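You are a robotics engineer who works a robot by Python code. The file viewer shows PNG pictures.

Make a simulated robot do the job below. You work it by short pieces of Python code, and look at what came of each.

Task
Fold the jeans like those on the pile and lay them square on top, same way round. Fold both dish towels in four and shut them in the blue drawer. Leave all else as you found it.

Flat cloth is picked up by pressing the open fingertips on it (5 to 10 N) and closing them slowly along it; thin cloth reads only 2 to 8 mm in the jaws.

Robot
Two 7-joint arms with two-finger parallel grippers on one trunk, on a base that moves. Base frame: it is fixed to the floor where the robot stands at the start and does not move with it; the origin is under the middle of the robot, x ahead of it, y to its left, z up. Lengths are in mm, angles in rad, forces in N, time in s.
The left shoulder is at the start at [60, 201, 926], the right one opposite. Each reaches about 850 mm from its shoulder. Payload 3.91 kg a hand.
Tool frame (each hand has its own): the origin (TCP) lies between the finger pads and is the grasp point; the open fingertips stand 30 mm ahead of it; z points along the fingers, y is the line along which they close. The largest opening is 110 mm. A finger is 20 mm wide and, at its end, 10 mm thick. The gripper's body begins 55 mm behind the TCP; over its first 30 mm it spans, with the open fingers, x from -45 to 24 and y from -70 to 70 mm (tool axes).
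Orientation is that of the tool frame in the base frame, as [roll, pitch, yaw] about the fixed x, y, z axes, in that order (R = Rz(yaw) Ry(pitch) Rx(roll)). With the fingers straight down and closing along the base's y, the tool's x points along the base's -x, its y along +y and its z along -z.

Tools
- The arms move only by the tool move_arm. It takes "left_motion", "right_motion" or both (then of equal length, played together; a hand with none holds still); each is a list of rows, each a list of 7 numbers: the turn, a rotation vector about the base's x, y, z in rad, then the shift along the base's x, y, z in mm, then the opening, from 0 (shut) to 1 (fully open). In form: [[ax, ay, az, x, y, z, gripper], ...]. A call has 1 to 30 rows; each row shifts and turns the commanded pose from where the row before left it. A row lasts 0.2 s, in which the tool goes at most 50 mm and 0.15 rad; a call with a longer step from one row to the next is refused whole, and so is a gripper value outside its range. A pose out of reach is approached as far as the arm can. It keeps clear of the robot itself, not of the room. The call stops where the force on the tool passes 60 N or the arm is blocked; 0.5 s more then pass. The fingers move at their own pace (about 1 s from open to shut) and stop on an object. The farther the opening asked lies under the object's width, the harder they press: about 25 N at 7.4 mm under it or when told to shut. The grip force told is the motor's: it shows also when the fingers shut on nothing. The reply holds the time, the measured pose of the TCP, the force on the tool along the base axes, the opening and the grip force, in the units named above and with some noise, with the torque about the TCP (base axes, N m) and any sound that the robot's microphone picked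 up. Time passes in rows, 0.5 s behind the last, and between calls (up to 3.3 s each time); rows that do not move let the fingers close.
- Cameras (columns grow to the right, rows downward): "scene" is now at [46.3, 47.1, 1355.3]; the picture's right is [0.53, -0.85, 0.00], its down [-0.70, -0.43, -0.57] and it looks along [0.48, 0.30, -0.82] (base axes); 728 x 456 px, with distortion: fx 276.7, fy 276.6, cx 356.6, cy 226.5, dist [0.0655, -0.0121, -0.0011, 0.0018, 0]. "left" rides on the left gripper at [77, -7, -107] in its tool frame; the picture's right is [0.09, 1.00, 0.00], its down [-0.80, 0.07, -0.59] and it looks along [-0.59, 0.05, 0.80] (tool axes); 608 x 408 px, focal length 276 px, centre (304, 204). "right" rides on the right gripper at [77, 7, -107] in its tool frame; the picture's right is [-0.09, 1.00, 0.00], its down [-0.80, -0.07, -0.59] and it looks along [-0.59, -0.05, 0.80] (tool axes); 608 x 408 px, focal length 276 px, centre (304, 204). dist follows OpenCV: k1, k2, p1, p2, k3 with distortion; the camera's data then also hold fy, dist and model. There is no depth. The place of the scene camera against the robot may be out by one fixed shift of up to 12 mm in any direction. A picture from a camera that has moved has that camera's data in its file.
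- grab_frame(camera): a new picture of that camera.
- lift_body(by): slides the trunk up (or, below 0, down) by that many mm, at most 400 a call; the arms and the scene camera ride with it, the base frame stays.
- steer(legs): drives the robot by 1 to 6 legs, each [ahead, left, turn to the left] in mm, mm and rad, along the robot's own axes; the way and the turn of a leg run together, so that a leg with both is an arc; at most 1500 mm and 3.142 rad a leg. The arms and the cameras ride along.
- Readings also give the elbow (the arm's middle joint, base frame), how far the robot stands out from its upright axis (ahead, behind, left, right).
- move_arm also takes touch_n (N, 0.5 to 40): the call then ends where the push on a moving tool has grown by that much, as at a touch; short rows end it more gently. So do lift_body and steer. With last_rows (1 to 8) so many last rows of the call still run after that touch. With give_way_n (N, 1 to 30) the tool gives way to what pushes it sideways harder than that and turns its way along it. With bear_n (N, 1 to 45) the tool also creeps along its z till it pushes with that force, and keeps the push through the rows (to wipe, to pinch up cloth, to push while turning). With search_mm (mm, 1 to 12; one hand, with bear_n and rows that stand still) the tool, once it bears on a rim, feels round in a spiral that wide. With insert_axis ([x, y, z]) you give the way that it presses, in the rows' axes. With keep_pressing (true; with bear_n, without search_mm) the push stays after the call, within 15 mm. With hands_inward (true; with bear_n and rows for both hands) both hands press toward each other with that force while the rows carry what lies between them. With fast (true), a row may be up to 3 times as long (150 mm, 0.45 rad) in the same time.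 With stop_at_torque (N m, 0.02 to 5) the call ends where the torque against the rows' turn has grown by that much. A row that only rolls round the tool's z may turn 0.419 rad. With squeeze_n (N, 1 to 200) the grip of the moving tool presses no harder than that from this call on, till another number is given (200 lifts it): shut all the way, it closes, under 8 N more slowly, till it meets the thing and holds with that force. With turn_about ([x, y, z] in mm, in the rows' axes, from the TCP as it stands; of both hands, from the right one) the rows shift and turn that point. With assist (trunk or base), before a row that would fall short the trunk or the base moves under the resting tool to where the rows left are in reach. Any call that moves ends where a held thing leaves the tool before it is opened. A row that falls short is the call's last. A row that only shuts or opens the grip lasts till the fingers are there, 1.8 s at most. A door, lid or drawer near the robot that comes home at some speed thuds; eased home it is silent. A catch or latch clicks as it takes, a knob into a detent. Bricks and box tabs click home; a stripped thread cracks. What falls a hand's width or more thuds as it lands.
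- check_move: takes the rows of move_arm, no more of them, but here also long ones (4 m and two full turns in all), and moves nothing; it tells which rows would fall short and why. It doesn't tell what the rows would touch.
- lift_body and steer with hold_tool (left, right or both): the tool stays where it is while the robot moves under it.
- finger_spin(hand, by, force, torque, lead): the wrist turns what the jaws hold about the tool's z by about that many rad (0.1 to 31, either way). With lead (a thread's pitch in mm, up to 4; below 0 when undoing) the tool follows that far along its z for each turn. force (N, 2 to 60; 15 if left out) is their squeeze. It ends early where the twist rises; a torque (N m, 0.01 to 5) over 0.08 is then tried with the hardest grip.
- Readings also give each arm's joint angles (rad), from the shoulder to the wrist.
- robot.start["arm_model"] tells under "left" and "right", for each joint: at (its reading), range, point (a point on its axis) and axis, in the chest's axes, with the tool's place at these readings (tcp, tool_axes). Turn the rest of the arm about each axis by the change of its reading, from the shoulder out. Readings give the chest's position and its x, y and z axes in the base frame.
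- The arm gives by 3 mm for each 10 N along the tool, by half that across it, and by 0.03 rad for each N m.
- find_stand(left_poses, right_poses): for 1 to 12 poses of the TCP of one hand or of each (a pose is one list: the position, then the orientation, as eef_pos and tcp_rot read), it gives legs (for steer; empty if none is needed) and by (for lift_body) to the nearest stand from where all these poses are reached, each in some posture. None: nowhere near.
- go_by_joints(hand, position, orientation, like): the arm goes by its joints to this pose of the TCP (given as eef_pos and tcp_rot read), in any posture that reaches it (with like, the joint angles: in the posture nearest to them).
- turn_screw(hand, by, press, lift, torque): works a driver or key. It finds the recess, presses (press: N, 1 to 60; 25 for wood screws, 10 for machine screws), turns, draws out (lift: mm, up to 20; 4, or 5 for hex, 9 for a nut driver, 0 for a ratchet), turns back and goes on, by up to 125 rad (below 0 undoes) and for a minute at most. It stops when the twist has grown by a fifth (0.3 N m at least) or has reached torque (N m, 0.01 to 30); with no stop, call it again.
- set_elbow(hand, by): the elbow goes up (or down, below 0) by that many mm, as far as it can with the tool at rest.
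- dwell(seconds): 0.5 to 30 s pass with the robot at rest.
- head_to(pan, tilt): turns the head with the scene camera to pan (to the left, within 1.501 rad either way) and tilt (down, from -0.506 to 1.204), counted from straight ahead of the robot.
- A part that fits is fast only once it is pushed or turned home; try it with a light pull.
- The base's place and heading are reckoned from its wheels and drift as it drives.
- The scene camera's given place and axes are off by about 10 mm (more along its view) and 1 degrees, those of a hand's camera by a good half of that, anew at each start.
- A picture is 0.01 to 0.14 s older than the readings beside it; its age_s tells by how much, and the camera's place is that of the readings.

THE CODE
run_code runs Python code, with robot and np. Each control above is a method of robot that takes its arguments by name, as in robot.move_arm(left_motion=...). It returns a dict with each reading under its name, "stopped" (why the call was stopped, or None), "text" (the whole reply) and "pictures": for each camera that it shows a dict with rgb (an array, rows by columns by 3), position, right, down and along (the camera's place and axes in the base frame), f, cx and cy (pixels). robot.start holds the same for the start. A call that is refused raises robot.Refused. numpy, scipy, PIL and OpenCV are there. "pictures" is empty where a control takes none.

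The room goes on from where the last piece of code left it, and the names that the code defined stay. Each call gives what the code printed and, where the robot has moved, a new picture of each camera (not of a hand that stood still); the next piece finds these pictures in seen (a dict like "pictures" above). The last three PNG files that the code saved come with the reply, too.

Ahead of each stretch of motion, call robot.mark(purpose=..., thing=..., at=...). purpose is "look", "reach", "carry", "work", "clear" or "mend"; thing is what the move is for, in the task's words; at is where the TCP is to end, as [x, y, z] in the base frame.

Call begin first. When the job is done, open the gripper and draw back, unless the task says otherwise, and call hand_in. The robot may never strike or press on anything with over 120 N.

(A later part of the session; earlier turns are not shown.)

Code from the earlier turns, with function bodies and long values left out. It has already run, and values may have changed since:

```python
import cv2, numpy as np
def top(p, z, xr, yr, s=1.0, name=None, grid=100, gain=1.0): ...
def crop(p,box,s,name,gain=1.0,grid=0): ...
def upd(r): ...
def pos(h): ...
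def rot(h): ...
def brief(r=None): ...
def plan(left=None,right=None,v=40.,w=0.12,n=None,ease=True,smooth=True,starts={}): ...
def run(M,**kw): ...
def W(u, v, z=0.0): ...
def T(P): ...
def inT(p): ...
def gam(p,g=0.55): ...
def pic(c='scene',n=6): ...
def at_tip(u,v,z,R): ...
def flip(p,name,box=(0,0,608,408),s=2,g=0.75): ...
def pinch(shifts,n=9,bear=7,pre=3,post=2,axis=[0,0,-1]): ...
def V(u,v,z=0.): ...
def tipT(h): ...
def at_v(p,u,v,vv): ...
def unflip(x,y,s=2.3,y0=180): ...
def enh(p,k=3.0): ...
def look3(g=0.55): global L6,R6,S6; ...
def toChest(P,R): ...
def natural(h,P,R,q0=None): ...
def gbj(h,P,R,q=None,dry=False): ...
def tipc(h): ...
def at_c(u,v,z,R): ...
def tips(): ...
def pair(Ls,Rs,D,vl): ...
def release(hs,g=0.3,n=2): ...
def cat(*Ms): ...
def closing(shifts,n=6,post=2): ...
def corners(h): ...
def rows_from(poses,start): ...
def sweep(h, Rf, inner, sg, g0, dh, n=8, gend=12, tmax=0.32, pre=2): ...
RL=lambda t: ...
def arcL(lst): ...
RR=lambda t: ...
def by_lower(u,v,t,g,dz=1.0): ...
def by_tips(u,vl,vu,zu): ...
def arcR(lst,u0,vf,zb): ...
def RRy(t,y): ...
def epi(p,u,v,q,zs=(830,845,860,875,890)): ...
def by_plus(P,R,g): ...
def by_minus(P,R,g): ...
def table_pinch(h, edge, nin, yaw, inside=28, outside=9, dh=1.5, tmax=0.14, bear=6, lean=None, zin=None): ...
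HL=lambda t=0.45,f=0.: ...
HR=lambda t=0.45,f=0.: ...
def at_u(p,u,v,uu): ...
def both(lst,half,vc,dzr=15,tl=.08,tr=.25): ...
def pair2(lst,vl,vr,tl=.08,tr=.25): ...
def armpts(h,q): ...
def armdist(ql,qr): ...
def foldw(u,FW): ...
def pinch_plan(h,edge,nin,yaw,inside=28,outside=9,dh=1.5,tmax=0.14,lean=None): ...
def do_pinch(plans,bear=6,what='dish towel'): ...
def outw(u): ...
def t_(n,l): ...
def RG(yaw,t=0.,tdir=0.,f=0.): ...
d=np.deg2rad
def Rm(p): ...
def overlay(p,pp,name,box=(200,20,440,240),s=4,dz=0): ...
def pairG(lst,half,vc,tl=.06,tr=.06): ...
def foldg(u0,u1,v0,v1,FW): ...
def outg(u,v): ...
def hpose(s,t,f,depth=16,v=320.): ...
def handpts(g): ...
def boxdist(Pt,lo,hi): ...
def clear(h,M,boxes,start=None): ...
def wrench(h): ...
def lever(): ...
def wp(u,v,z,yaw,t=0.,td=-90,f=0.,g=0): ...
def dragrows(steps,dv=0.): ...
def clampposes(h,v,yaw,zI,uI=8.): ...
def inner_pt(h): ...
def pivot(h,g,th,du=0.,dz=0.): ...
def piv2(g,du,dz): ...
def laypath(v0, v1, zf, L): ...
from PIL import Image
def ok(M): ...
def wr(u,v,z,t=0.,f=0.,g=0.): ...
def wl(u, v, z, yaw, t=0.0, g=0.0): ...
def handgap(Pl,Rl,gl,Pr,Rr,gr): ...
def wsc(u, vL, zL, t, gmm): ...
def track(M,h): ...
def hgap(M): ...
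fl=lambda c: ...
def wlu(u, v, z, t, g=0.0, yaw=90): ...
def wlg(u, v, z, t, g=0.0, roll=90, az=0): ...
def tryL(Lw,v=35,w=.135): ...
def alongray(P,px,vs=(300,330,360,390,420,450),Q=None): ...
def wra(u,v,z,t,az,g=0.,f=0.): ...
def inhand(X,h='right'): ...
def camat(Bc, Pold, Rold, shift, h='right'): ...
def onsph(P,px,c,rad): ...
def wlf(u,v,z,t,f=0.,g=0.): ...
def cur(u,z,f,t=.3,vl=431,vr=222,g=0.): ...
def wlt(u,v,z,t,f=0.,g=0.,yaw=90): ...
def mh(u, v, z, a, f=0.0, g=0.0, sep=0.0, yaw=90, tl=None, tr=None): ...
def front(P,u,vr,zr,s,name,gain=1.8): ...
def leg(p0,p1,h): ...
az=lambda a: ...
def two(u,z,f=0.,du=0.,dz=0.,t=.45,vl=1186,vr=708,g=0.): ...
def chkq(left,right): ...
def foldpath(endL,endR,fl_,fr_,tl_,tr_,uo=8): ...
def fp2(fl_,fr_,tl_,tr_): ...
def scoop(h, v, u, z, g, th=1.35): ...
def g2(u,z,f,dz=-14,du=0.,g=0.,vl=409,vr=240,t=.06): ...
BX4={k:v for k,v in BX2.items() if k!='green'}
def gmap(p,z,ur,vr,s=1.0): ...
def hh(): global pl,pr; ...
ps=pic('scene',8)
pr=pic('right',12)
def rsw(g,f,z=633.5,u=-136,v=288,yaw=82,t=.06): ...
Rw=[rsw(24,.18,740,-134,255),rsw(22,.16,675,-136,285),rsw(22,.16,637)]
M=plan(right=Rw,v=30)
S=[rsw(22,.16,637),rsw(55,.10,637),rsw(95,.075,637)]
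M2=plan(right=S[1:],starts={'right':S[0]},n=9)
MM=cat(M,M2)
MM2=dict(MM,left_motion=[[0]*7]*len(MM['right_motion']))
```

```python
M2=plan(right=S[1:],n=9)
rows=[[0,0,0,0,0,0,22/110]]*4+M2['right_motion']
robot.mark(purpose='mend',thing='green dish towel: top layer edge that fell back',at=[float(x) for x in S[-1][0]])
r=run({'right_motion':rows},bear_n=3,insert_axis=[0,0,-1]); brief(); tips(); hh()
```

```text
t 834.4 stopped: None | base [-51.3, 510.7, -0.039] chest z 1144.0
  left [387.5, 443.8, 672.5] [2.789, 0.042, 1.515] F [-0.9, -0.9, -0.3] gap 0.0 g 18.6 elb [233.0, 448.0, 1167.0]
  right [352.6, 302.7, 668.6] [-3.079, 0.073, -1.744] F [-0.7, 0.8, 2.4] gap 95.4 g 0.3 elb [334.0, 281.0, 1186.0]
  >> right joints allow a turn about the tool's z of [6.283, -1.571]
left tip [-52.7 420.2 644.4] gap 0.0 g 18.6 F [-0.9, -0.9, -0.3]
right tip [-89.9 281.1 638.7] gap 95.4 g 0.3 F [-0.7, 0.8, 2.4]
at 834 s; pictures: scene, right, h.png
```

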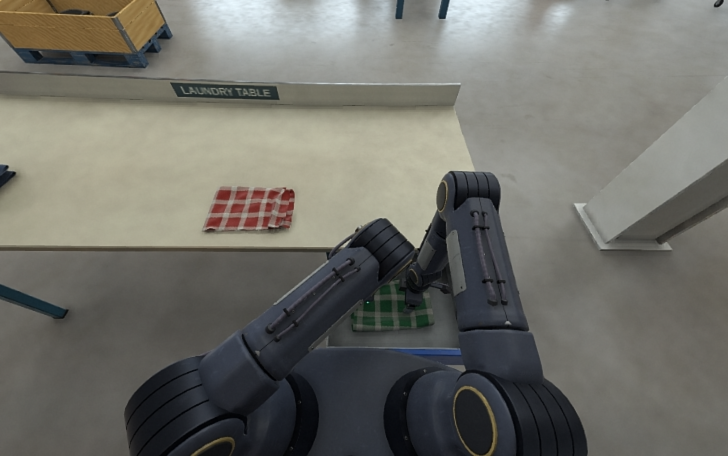

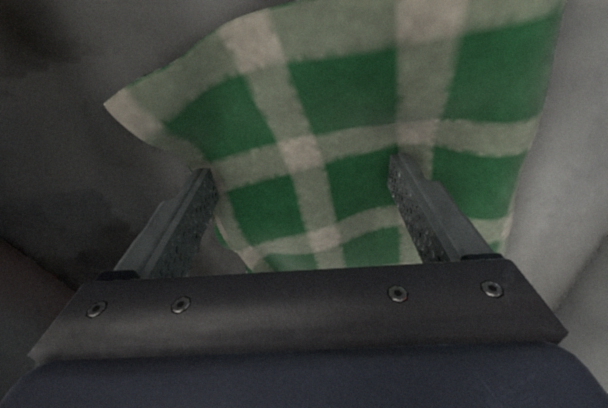

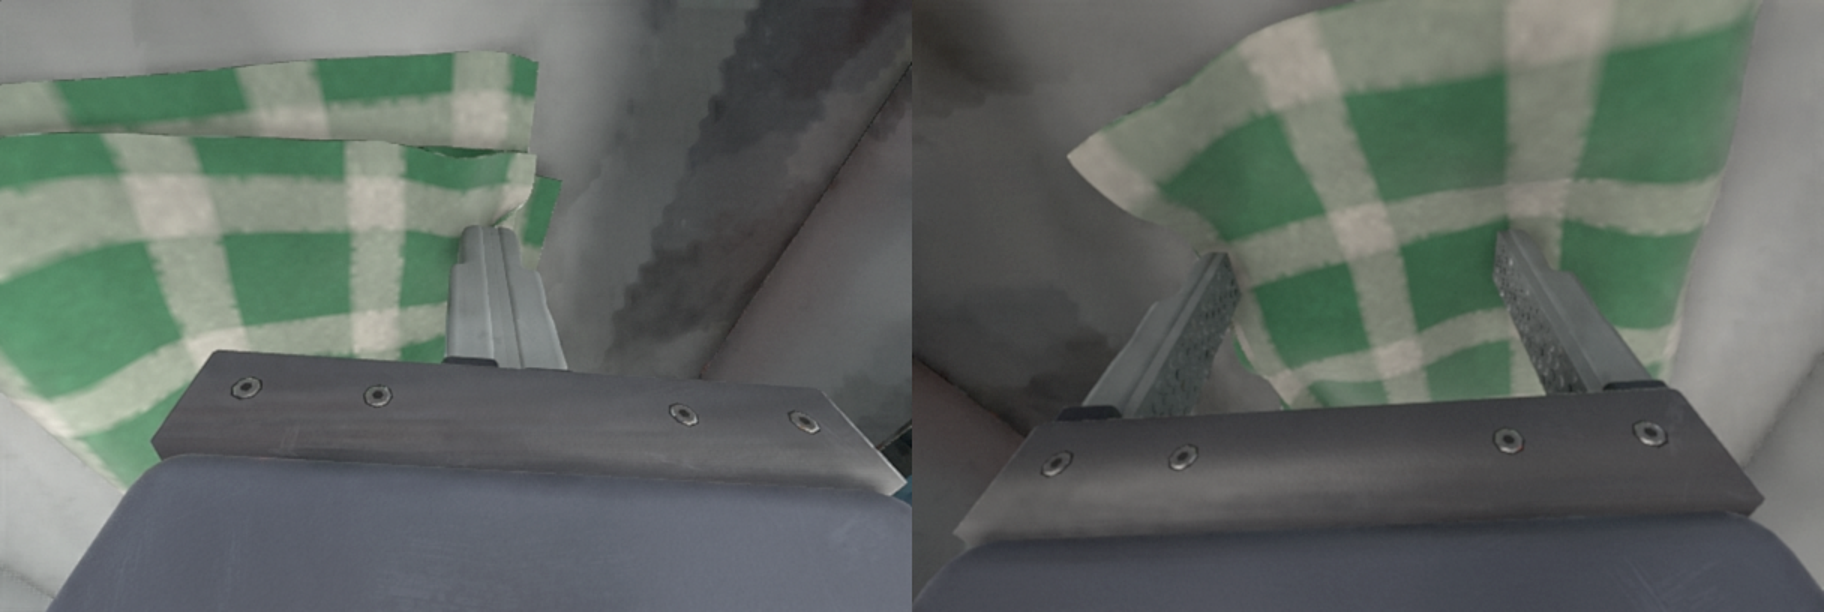

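```python
ps=pic('scene',10)
top(inT(gam(ps,.8)),826,(-20,300),(620,1020),2.5,'t.png',50)
Lw=[wlf(-58,421,675,.04,.36),wlf(-85,430,760,.04,.3,.1),wlf(-95,470,860,.04,.25,.3)]
Rw=[(pos('right')+V(-3,0,32),rot('right'),.86),wr(-105,235,760,.08,.12,.75),wr(-120,165,850,.12,.15,.64)]
M=plan(left=Lw,right=Rw,v=36)
print(hgap(M)); print(clear('left',M,BX4)); print(clear('right',M,BX4))
if ok(M):
    robot.mark(purpose='clear',thing='green dish towel',at=[float(x) for x in Lw[-1][0]])
    r=run(M); brief(); tips(); hh()
    ps=pic('scene',8)
    crop(gam(ps,.7),(335,265,450,345),10,'c.png',grid=10)
```

```text
[23, 28, 51, 82, 112, 150, 182, 200]
{'slab': np.float64(24.2), 'leg': np.float64(292.9), 'panel': np.float64(109.3), 'bar': np.float64(176.1), 'wallR': np.float64(243.4), 'wallL': np.float64(31.6), 'apron': np.float64(54.4), 'floor': np.float64(31.1), 'chest': np.float64(111.4)}
{'slab': np.float64(24.9), 'leg': np.float64(147.6), 'panel': np.float64(103.3), 'bar': np.float64(165.0), 'wallR': np.float64(60.3), 'wallL': np.float64(191.5), 'apron': np.float64(57.6), 'floor': np.float64(25.8), 'chest': np.float64(110.8)}
every row is in reach
t 836.8 stopped: None | base [-51.3, 510.7, -0.039] chest z 1144.0
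  left [350.5, 494.6, 889.1] [2.885, 0.04, 1.517] F [-0.8, -1.1, -0.6] gap 33.1 g 0.0 elb [195.0, 544.0, 1380.0]
  right [315.5, 186.0, 879.0] [-2.986, 0.115, -1.593] F [0.4, 0.7, 0.3] gap 69.4 g 0.0 elb [172.0, 121.0, 1370.0]
  >> left joints allow a turn about the tool's z of [3.142, -5.061]
  >> right joints allow a turn about the tool's z of [6.109, -2.094]
left tip [-94.5 469.5 860.1] gap 33.1 g 0.0 F [-0.8, -1.1, -0.6]
right tip [-119.8  164.5  849.6] gap 69.4 g 0.0 F [0.4, 0.7, 0.3]
at 837 s; pictures: scene, right, left, t.png, h.png, c.png
```

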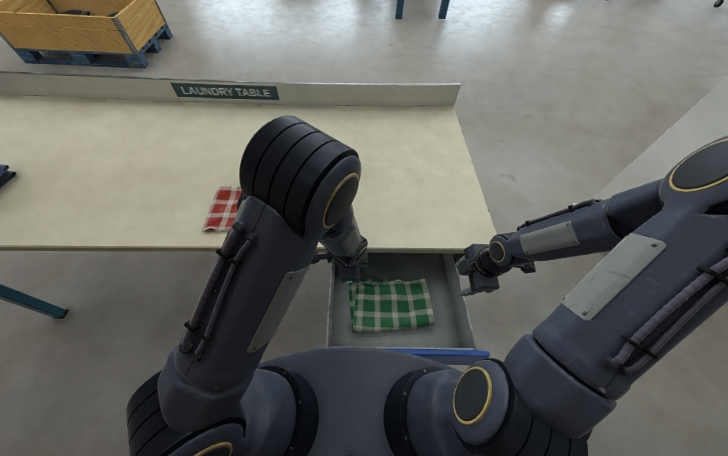

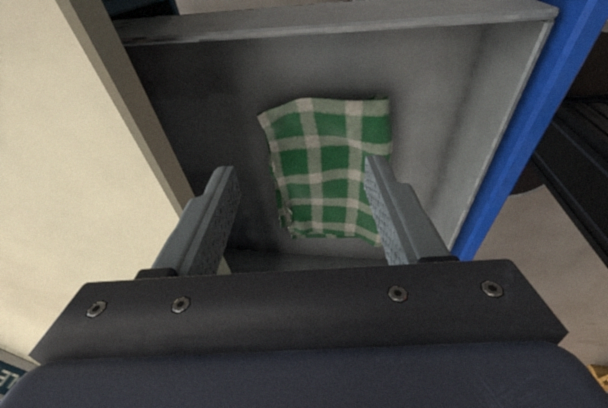

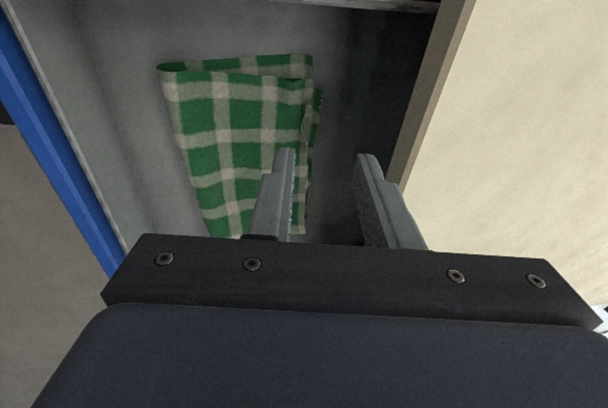

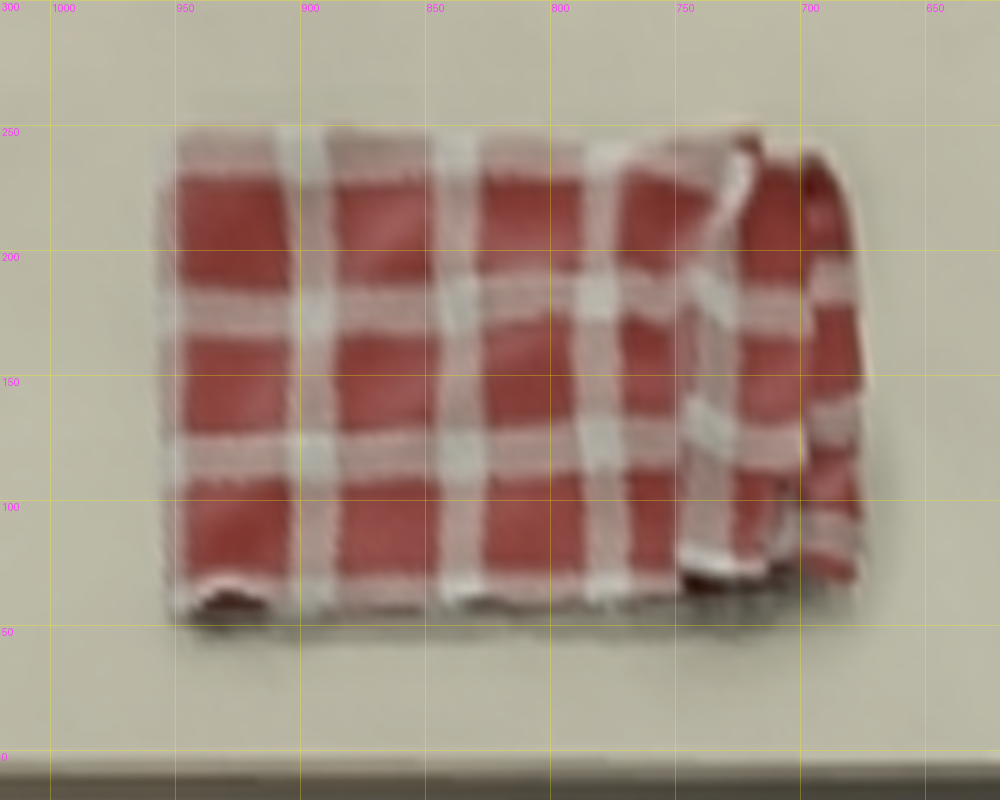

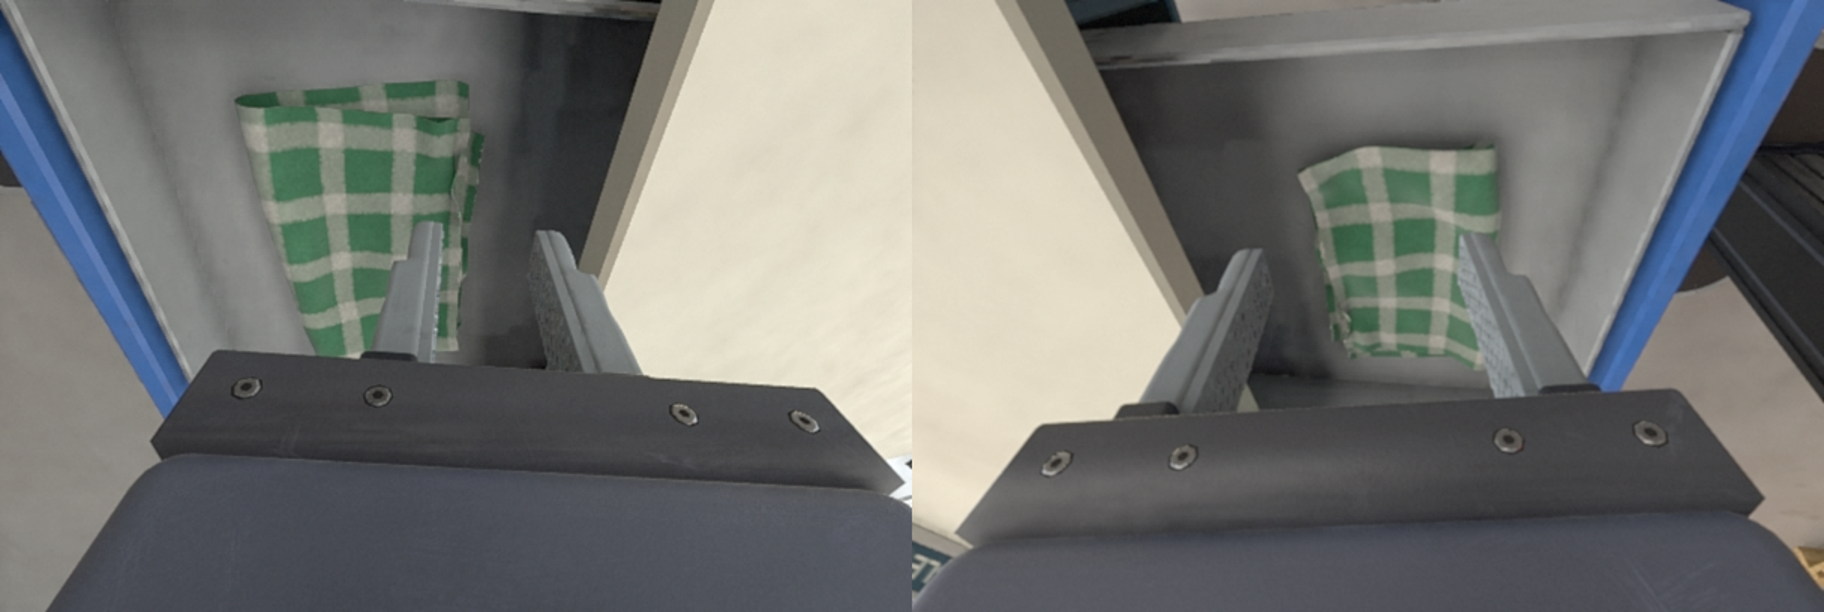

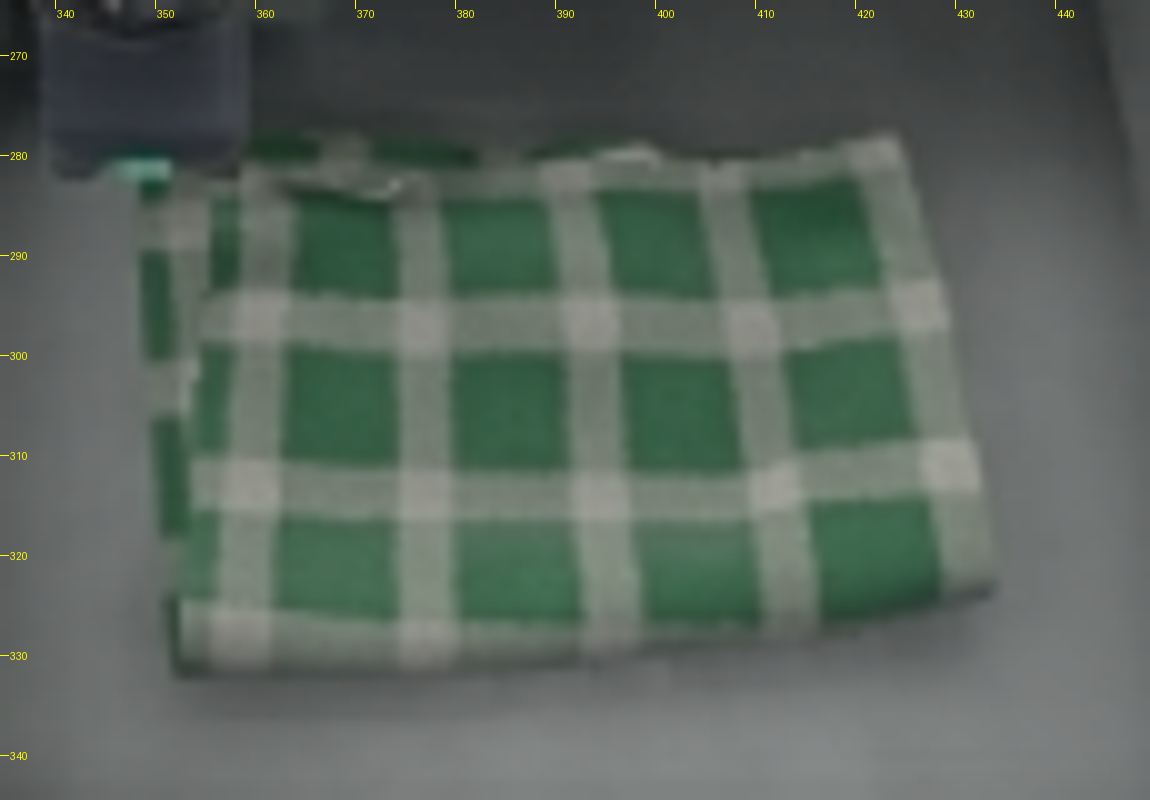

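```python
g=.6
Lw=[wp(-30,600,900,-88,0.03,-90,.15,.45),wp(110,755,885,-87,0,-90,0.03,g),wp(150,775,850,-87,0,-90,0,g),wp(150,775,829,-87,0,-90,0,g)]
M=plan(left=Lw,v=45)
print(len(M['left_motion']),clear('left',M,BX4)['slab'])
E=[wp(150,775,826,-87,0,-90,0,g),wp(110,500,826,-88.5,0.0,-90,0,g),wp(57,305,826,-90,0.0,-90,0,g)]
M2=plan(left=E[1:],starts={'left':E[0]},v=45)
MM=cat(M,M2); print(len(MM['left_motion'])); ok(MM)
```

```text
12 9.0
25
every row is in reach
at 837 s; pictures: scene
```

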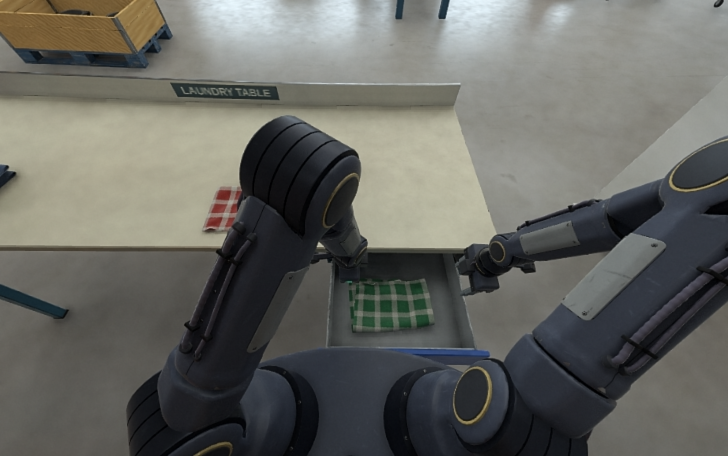

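```python
Lw=[wp(-30,600,900,-88,0.03,-90,.15,.45),wp(110,755,885,-87,0,-90,0.03,g),wp(150,775,852,-87,0,-90,0,g)]
M=plan(left=Lw,v=45)
robot.mark(purpose='reach',thing='red dish towel',at=[float(x) for x in wp(150,775,826,-87,0,-90,0,g)[0]])
r=run(M); brief(); tips()
pl=pic('left',8)
crop(gam(pl,.8),(60,0,560,270),3.2,'a.png',grid=20)
top(inT(gam(pl,.8)),826,(20,280),(640,900),3.5,'t.png',25)
```

```text
t 839.5 stopped: None | base [-51.3, 510.7, -0.039] chest z 1144.0
  left [614.9, 788.7, 881.8] [-3.135, 0.002, 1.583] F [-0.9, -1.1, -0.7] gap 66.1 g 0.1 elb [337.0, 759.0, 1231.0]
  right [315.5, 186.9, 879.2] [-2.986, 0.113, -1.593] F [0.0, 0.5, 0.5] gap 69.4 g 0.0 elb [171.0, 121.0, 1371.0]
  >> left joints allow a turn about the tool's z of [1.396, -4.887]
left tip [149.7 775.5 851.8] gap 66.1 g 0.1 F [-0.9, -1.1, -0.7]
right tip [-119.8  165.3  849.8] gap 69.4 g 0.0 F [0.0, 0.5, 0.5]
at 839 s; pictures: scene, left, a.png, t.png
```

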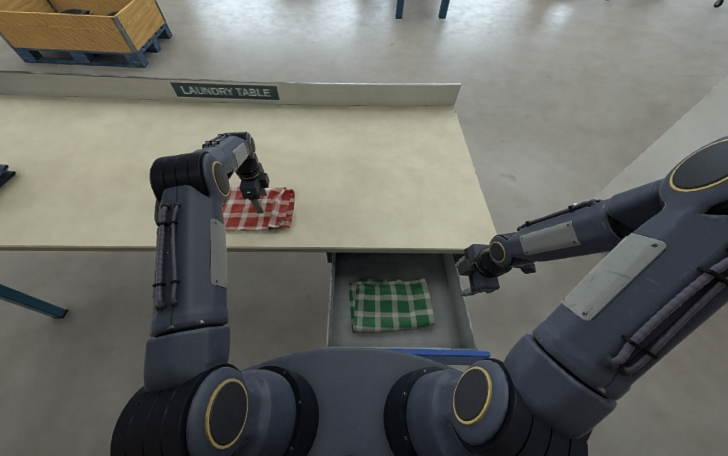

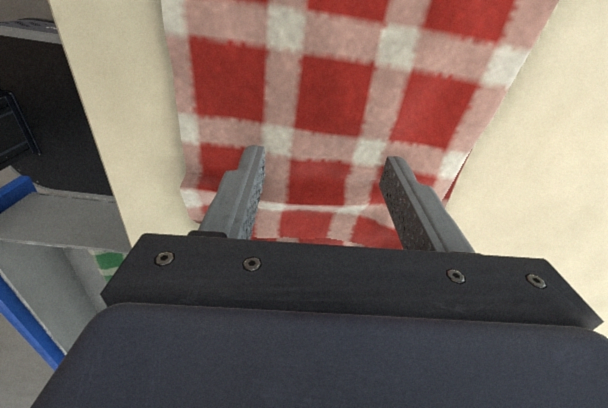

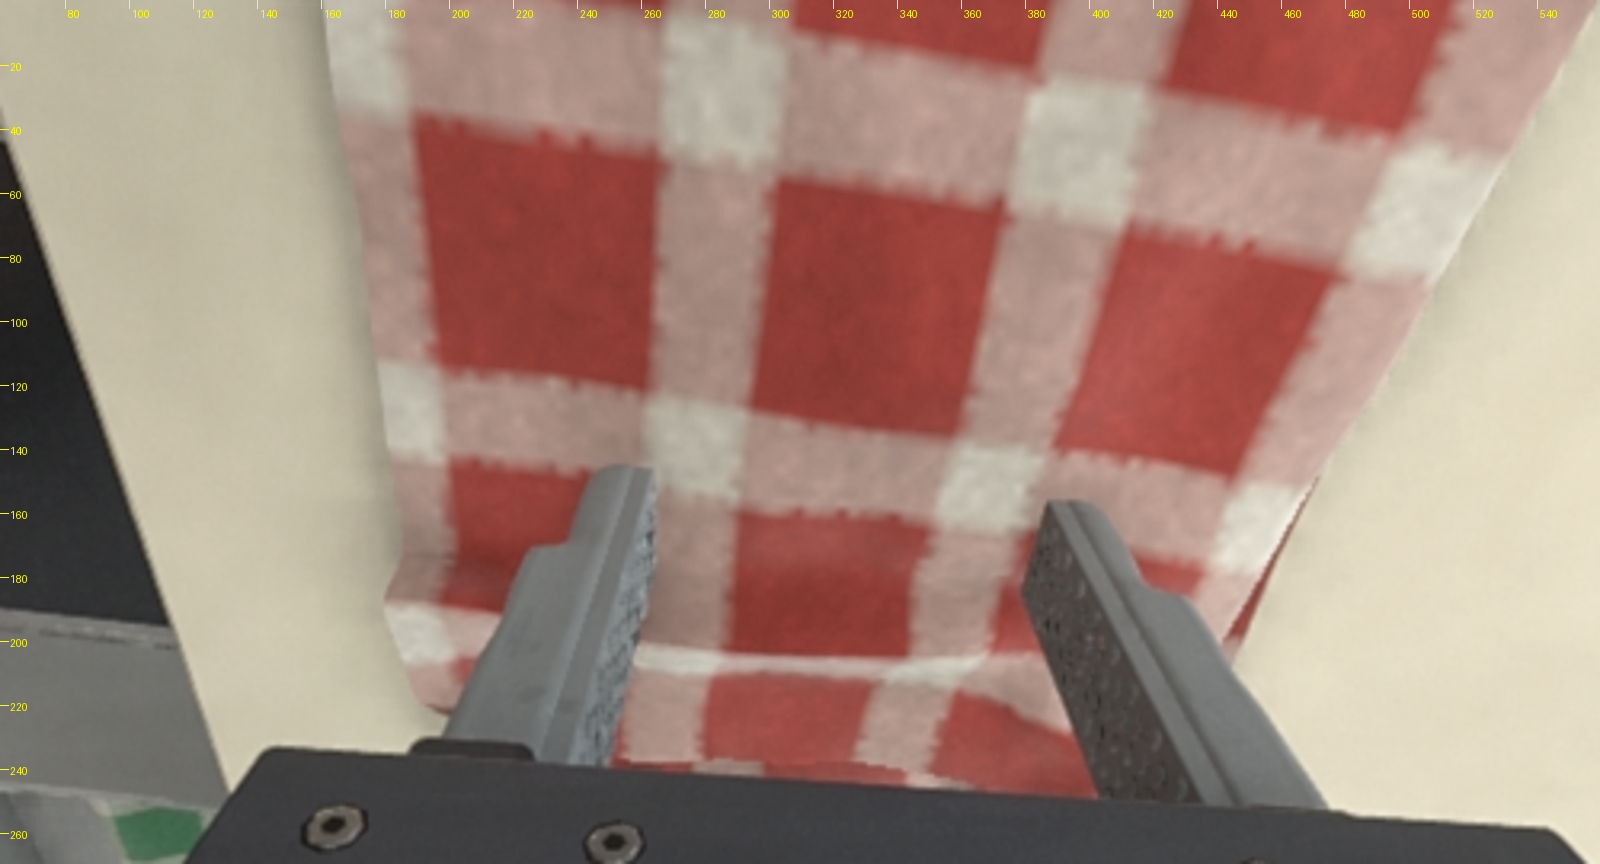

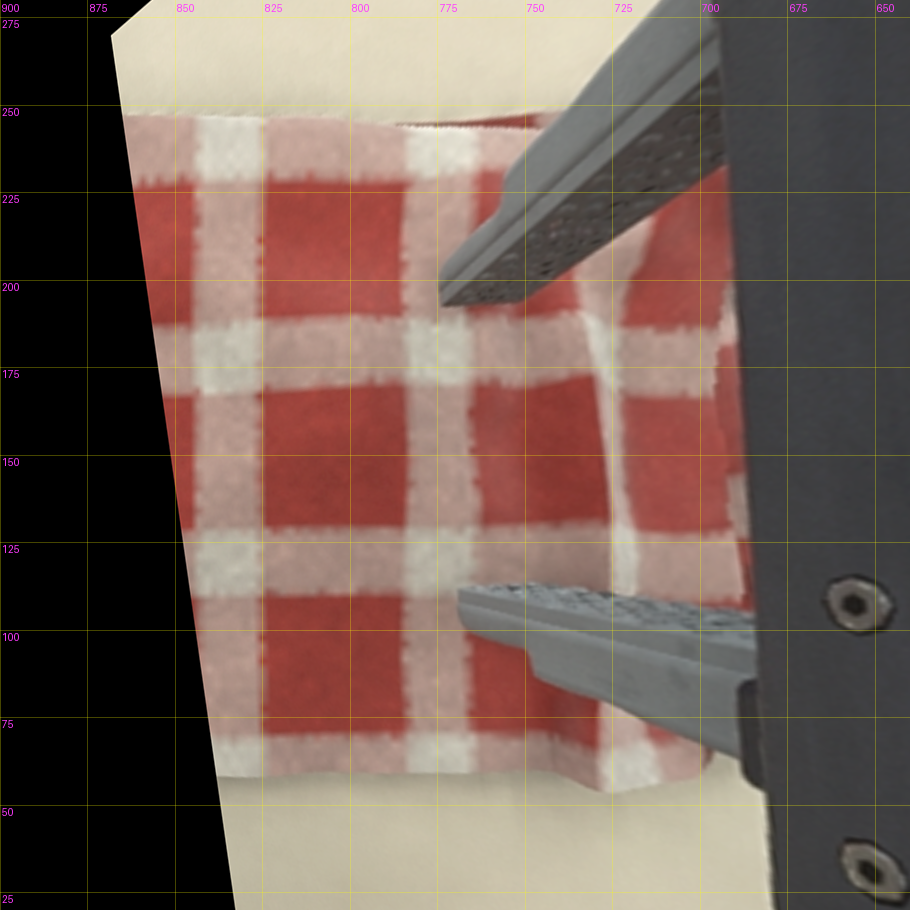

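```python
M=plan(left=[wp(150,775,827.5,-87,0,-90,0,g)],v=12)
r=run(M); tips()
E=[wp(125,540,827.5,-88,0.06,-90,0,g),wp(62,303,827.5,-89,0.16,-90,0,g)]
M2=plan(left=E,v=22,n=26)
rows=[[0,0,0,0,0,0,g]]*3+M2['left_motion']
MM={'left_motion':rows}
print(hgap(dict(MM,right_motion=[[0,0,0,0,0,0,.64]]*len(rows))))
if ok(MM):
    robot.mark(purpose='carry',thing='red dish towel',at=[float(x) for x in E[-1][0]])
    r=run(MM,bear_n=5,insert_axis=[0,0,-1]); brief(); tips()
    hh(); ps=pic('scene',8)
    top(inT(gam(ps,.8)),824,(-100,220),(140,560),2.5,'t.png',50)
```

```text
left tip [150.3 775.3 827.7] gap 66.1 g 0.0 F [-0.9, -1.1, -0.6]
right tip [-119.7  165.2  849.7] gap 69.4 g 0.2 F [0.1, 0.5, 0.4]
[524, 524, 524, 515, 500, 481, 463, 445, 427, 409, 390, 372, 354, 336, 318, 301, 283, 266, 248, 230, 213, 195, 178, 161, 143, 125, 108, 95, 88]
every row is in reach
t 846.8 stopped: None | base [-51.3, 510.7, -0.039] chest z 1144.0
  left [509.3, 324.7, 854.0] [3.14, 0.15, 1.552] F [-0.3, 0.9, 5.4] gap 65.9 g 0.1 elb [295.0, 528.0, 1209.0]
  right [316.2, 186.2, 879.2] [-2.986, 0.115, -1.593] F [0.1, 0.4, 0.4] gap 69.4 g 0.0 elb [172.0, 121.0, 1370.0]
  >> left joints allow a turn about the tool's z of [2.269, -4.189]
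left tip [ 63.7 303.1 824.3] gap 65.9 g 0.1 F [-0.3, 0.9, 5.4]
right tip [-119.1  164.7  849.8] gap 69.4 g 0.0 F [0.1, 0.4, 0.4]
at 847 s; pictures: scene, left, h.png, t.png
```

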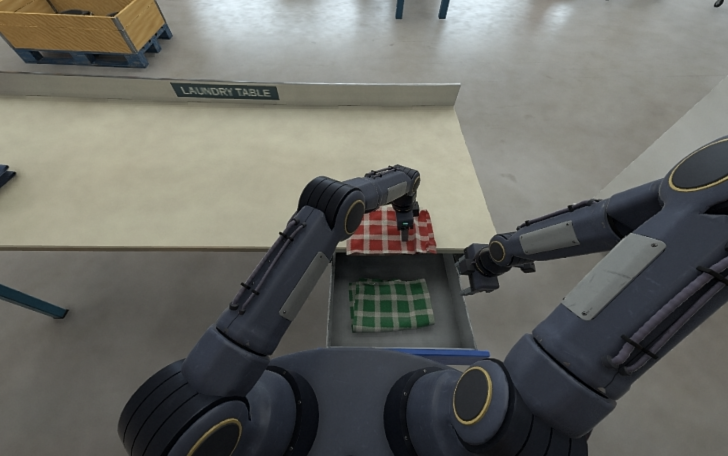

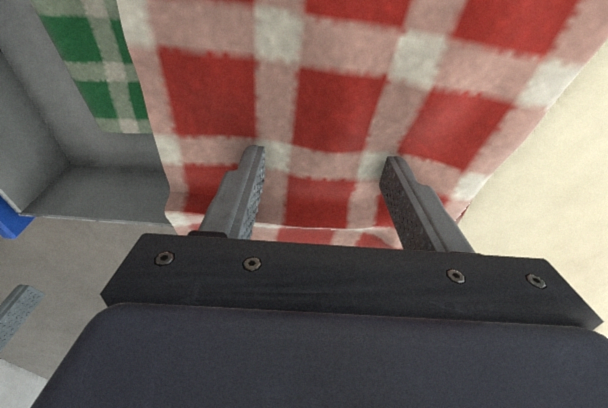

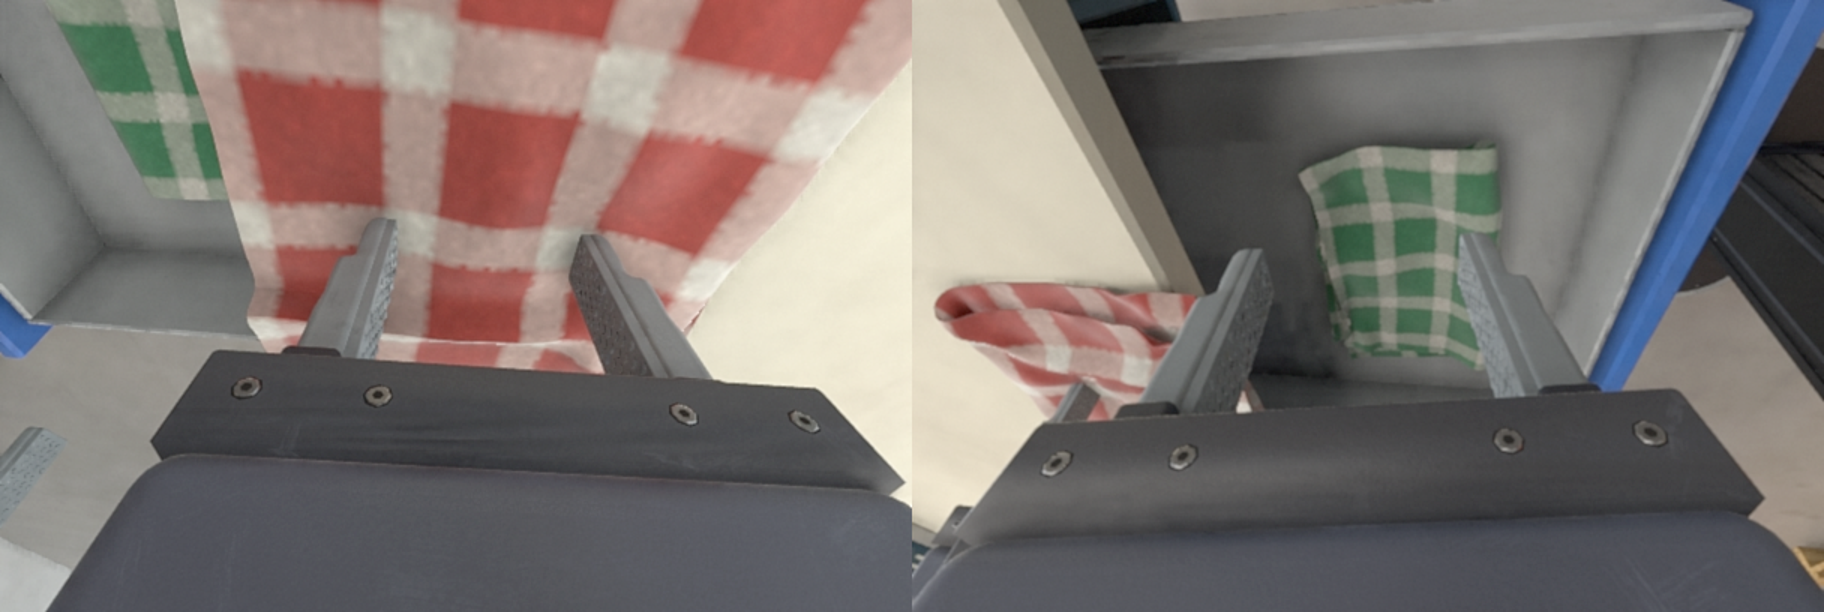

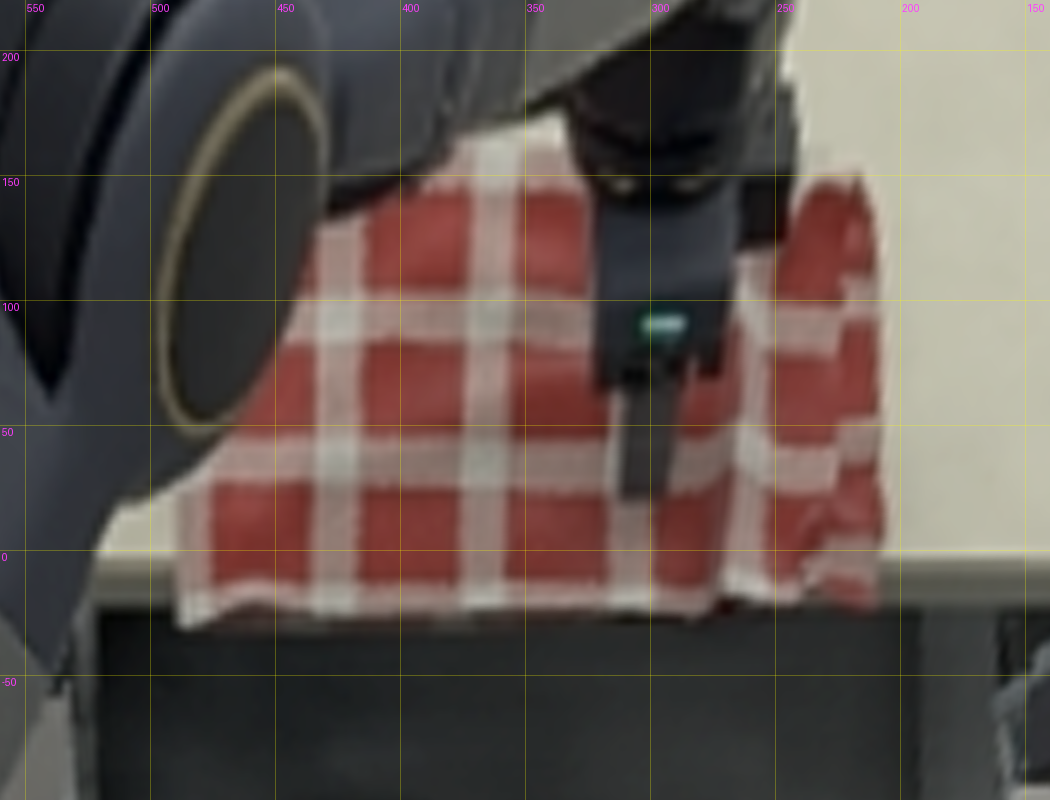

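```python
M={'left_motion':[[0,0,0,*V(-3.5,0,0),g],[0,0,0,*V(-3.5,0,0),g],[0,0,0,0,0,0,g]]}
robot.mark(purpose='carry',thing='red dish towel',at=[float(x) for x in pos('left')+V(-7,0,0)])
r=run(M,bear_n=5,insert_axis=[0,0,-1]); tips()
PL=clampposes('left',460,-90,826.5,6); PR=clampposes('right',252,90,826.5,6)
Lw=[(pos('left')+V(0,2,35),rot('left'),g),wp(20,390,890,-90,.08,-90,.1,.62),(*PL(70,.25,u=-5,z=885),.64)]
Rw=[(pos('right'),rot('right'),.64),wr(-95,190,865,.08,.18,.64),(*PR(70,.25,u=-15,z=885),.64)]
M=plan(left=Lw,right=Rw,v=36)
print(hgap(M)); print(clear('left',M,BX4)['slab'],clear('right',M,BX4)['slab'])
if ok(M):
    robot.mark(purpose='reach',thing='red dish towel',at=[float(x) for x in PL(70,.15)[0]])
    r=run(M); brief(); tips(); hh(); ps=pic('scene',8)
    top(inT(gam(ps,.8)),824,(-100,220),(140,560),2.5,'t.png',50)
```

```text
left tip [ 57.3 302.  824.5] gap 65.9 g 0.2 F [0.9, -0.4, 4.9]
right tip [-119.2  164.7  849.8] gap 69.4 g 0.0 F [0.1, 0.5, 0.4]
[85, 85, 83, 90, 99, 96, 89, 85]
23.1 66.7
every row is in reach
t 849.8 stopped: None | base [-51.3, 510.7, -0.039] chest z 1144.0
  left [403.9, 482.1, 903.1] [2.903, 0.005, 1.524] F [-0.4, -0.9, -0.7] gap 69.1 g 0.0 elb [216.0, 560.0, 1373.9]
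  right [387.2, 274.2, 905.4] [-2.89, 0.004, -1.616] F [0.3, 0.2, 0.1] gap 69.4 g 0.1 elb [220.0, 254.0, 1395.0]
  >> left joints allow a turn about the tool's z of [2.967, -4.887]
  >> right joints allow a turn about the tool's z of [5.76, -2.618]
left tip [-41.2 460.3 874. ] gap 69.1 g 0.0 F [-0.4, -0.9, -0.7]
right tip [-48.9 252.2 876.3] gap 69.4 g 0.1 F [0.3, 0.2, 0.1]
at 850 s; pictures: scene, right, left, h.png, t.png
```

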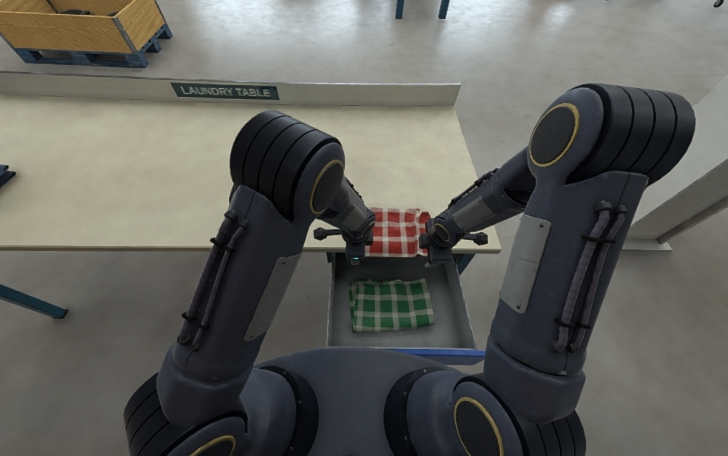

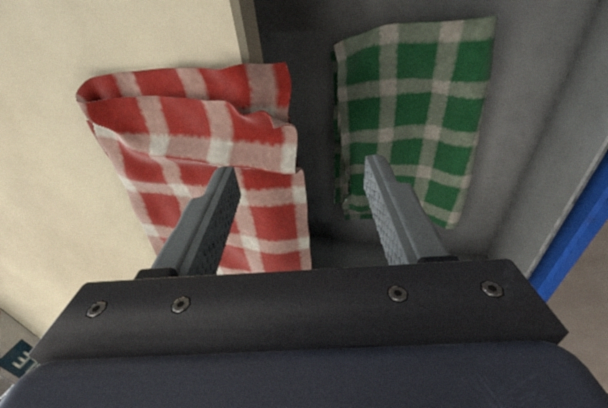

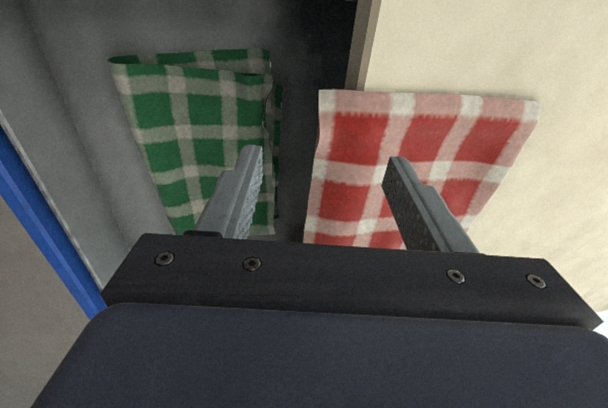

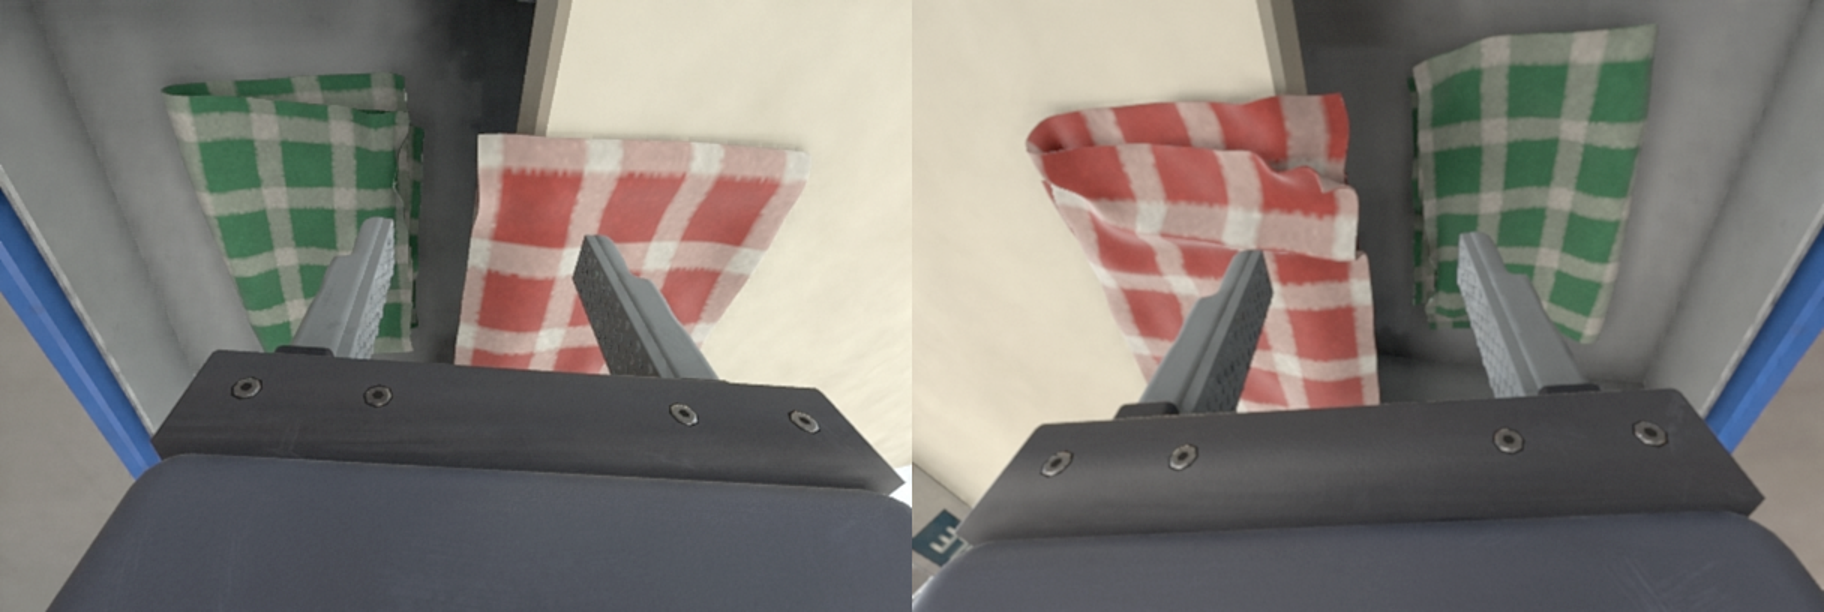

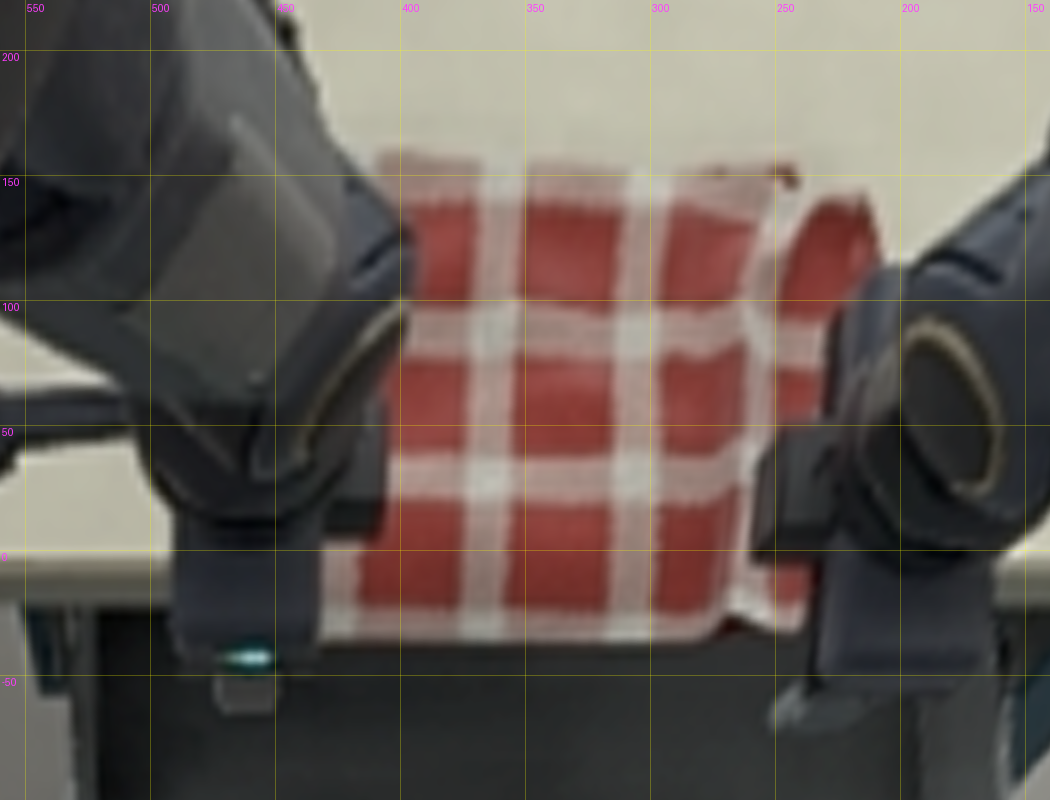

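```python
pl=pic('left',10); pr=pic('right',10)
I1=top(inT(gam(pl,.9)),824,(-70,70),(380,520),6,None,20)
I2=top(inT(gam(pr,.9)),824,(-70,70),(180,320),6,None,20)
I=Image.new('RGB',(I1.width*2,I1.height)); I.paste(I1,(0,0)); I.paste(I2,(I1.width,0)); I.save('t.png')
crop(gam(pr,.9),(200,50,330,210),7,'b.png',grid=10)
```

```text
at 850 s; pictures: t.png, b.png
```

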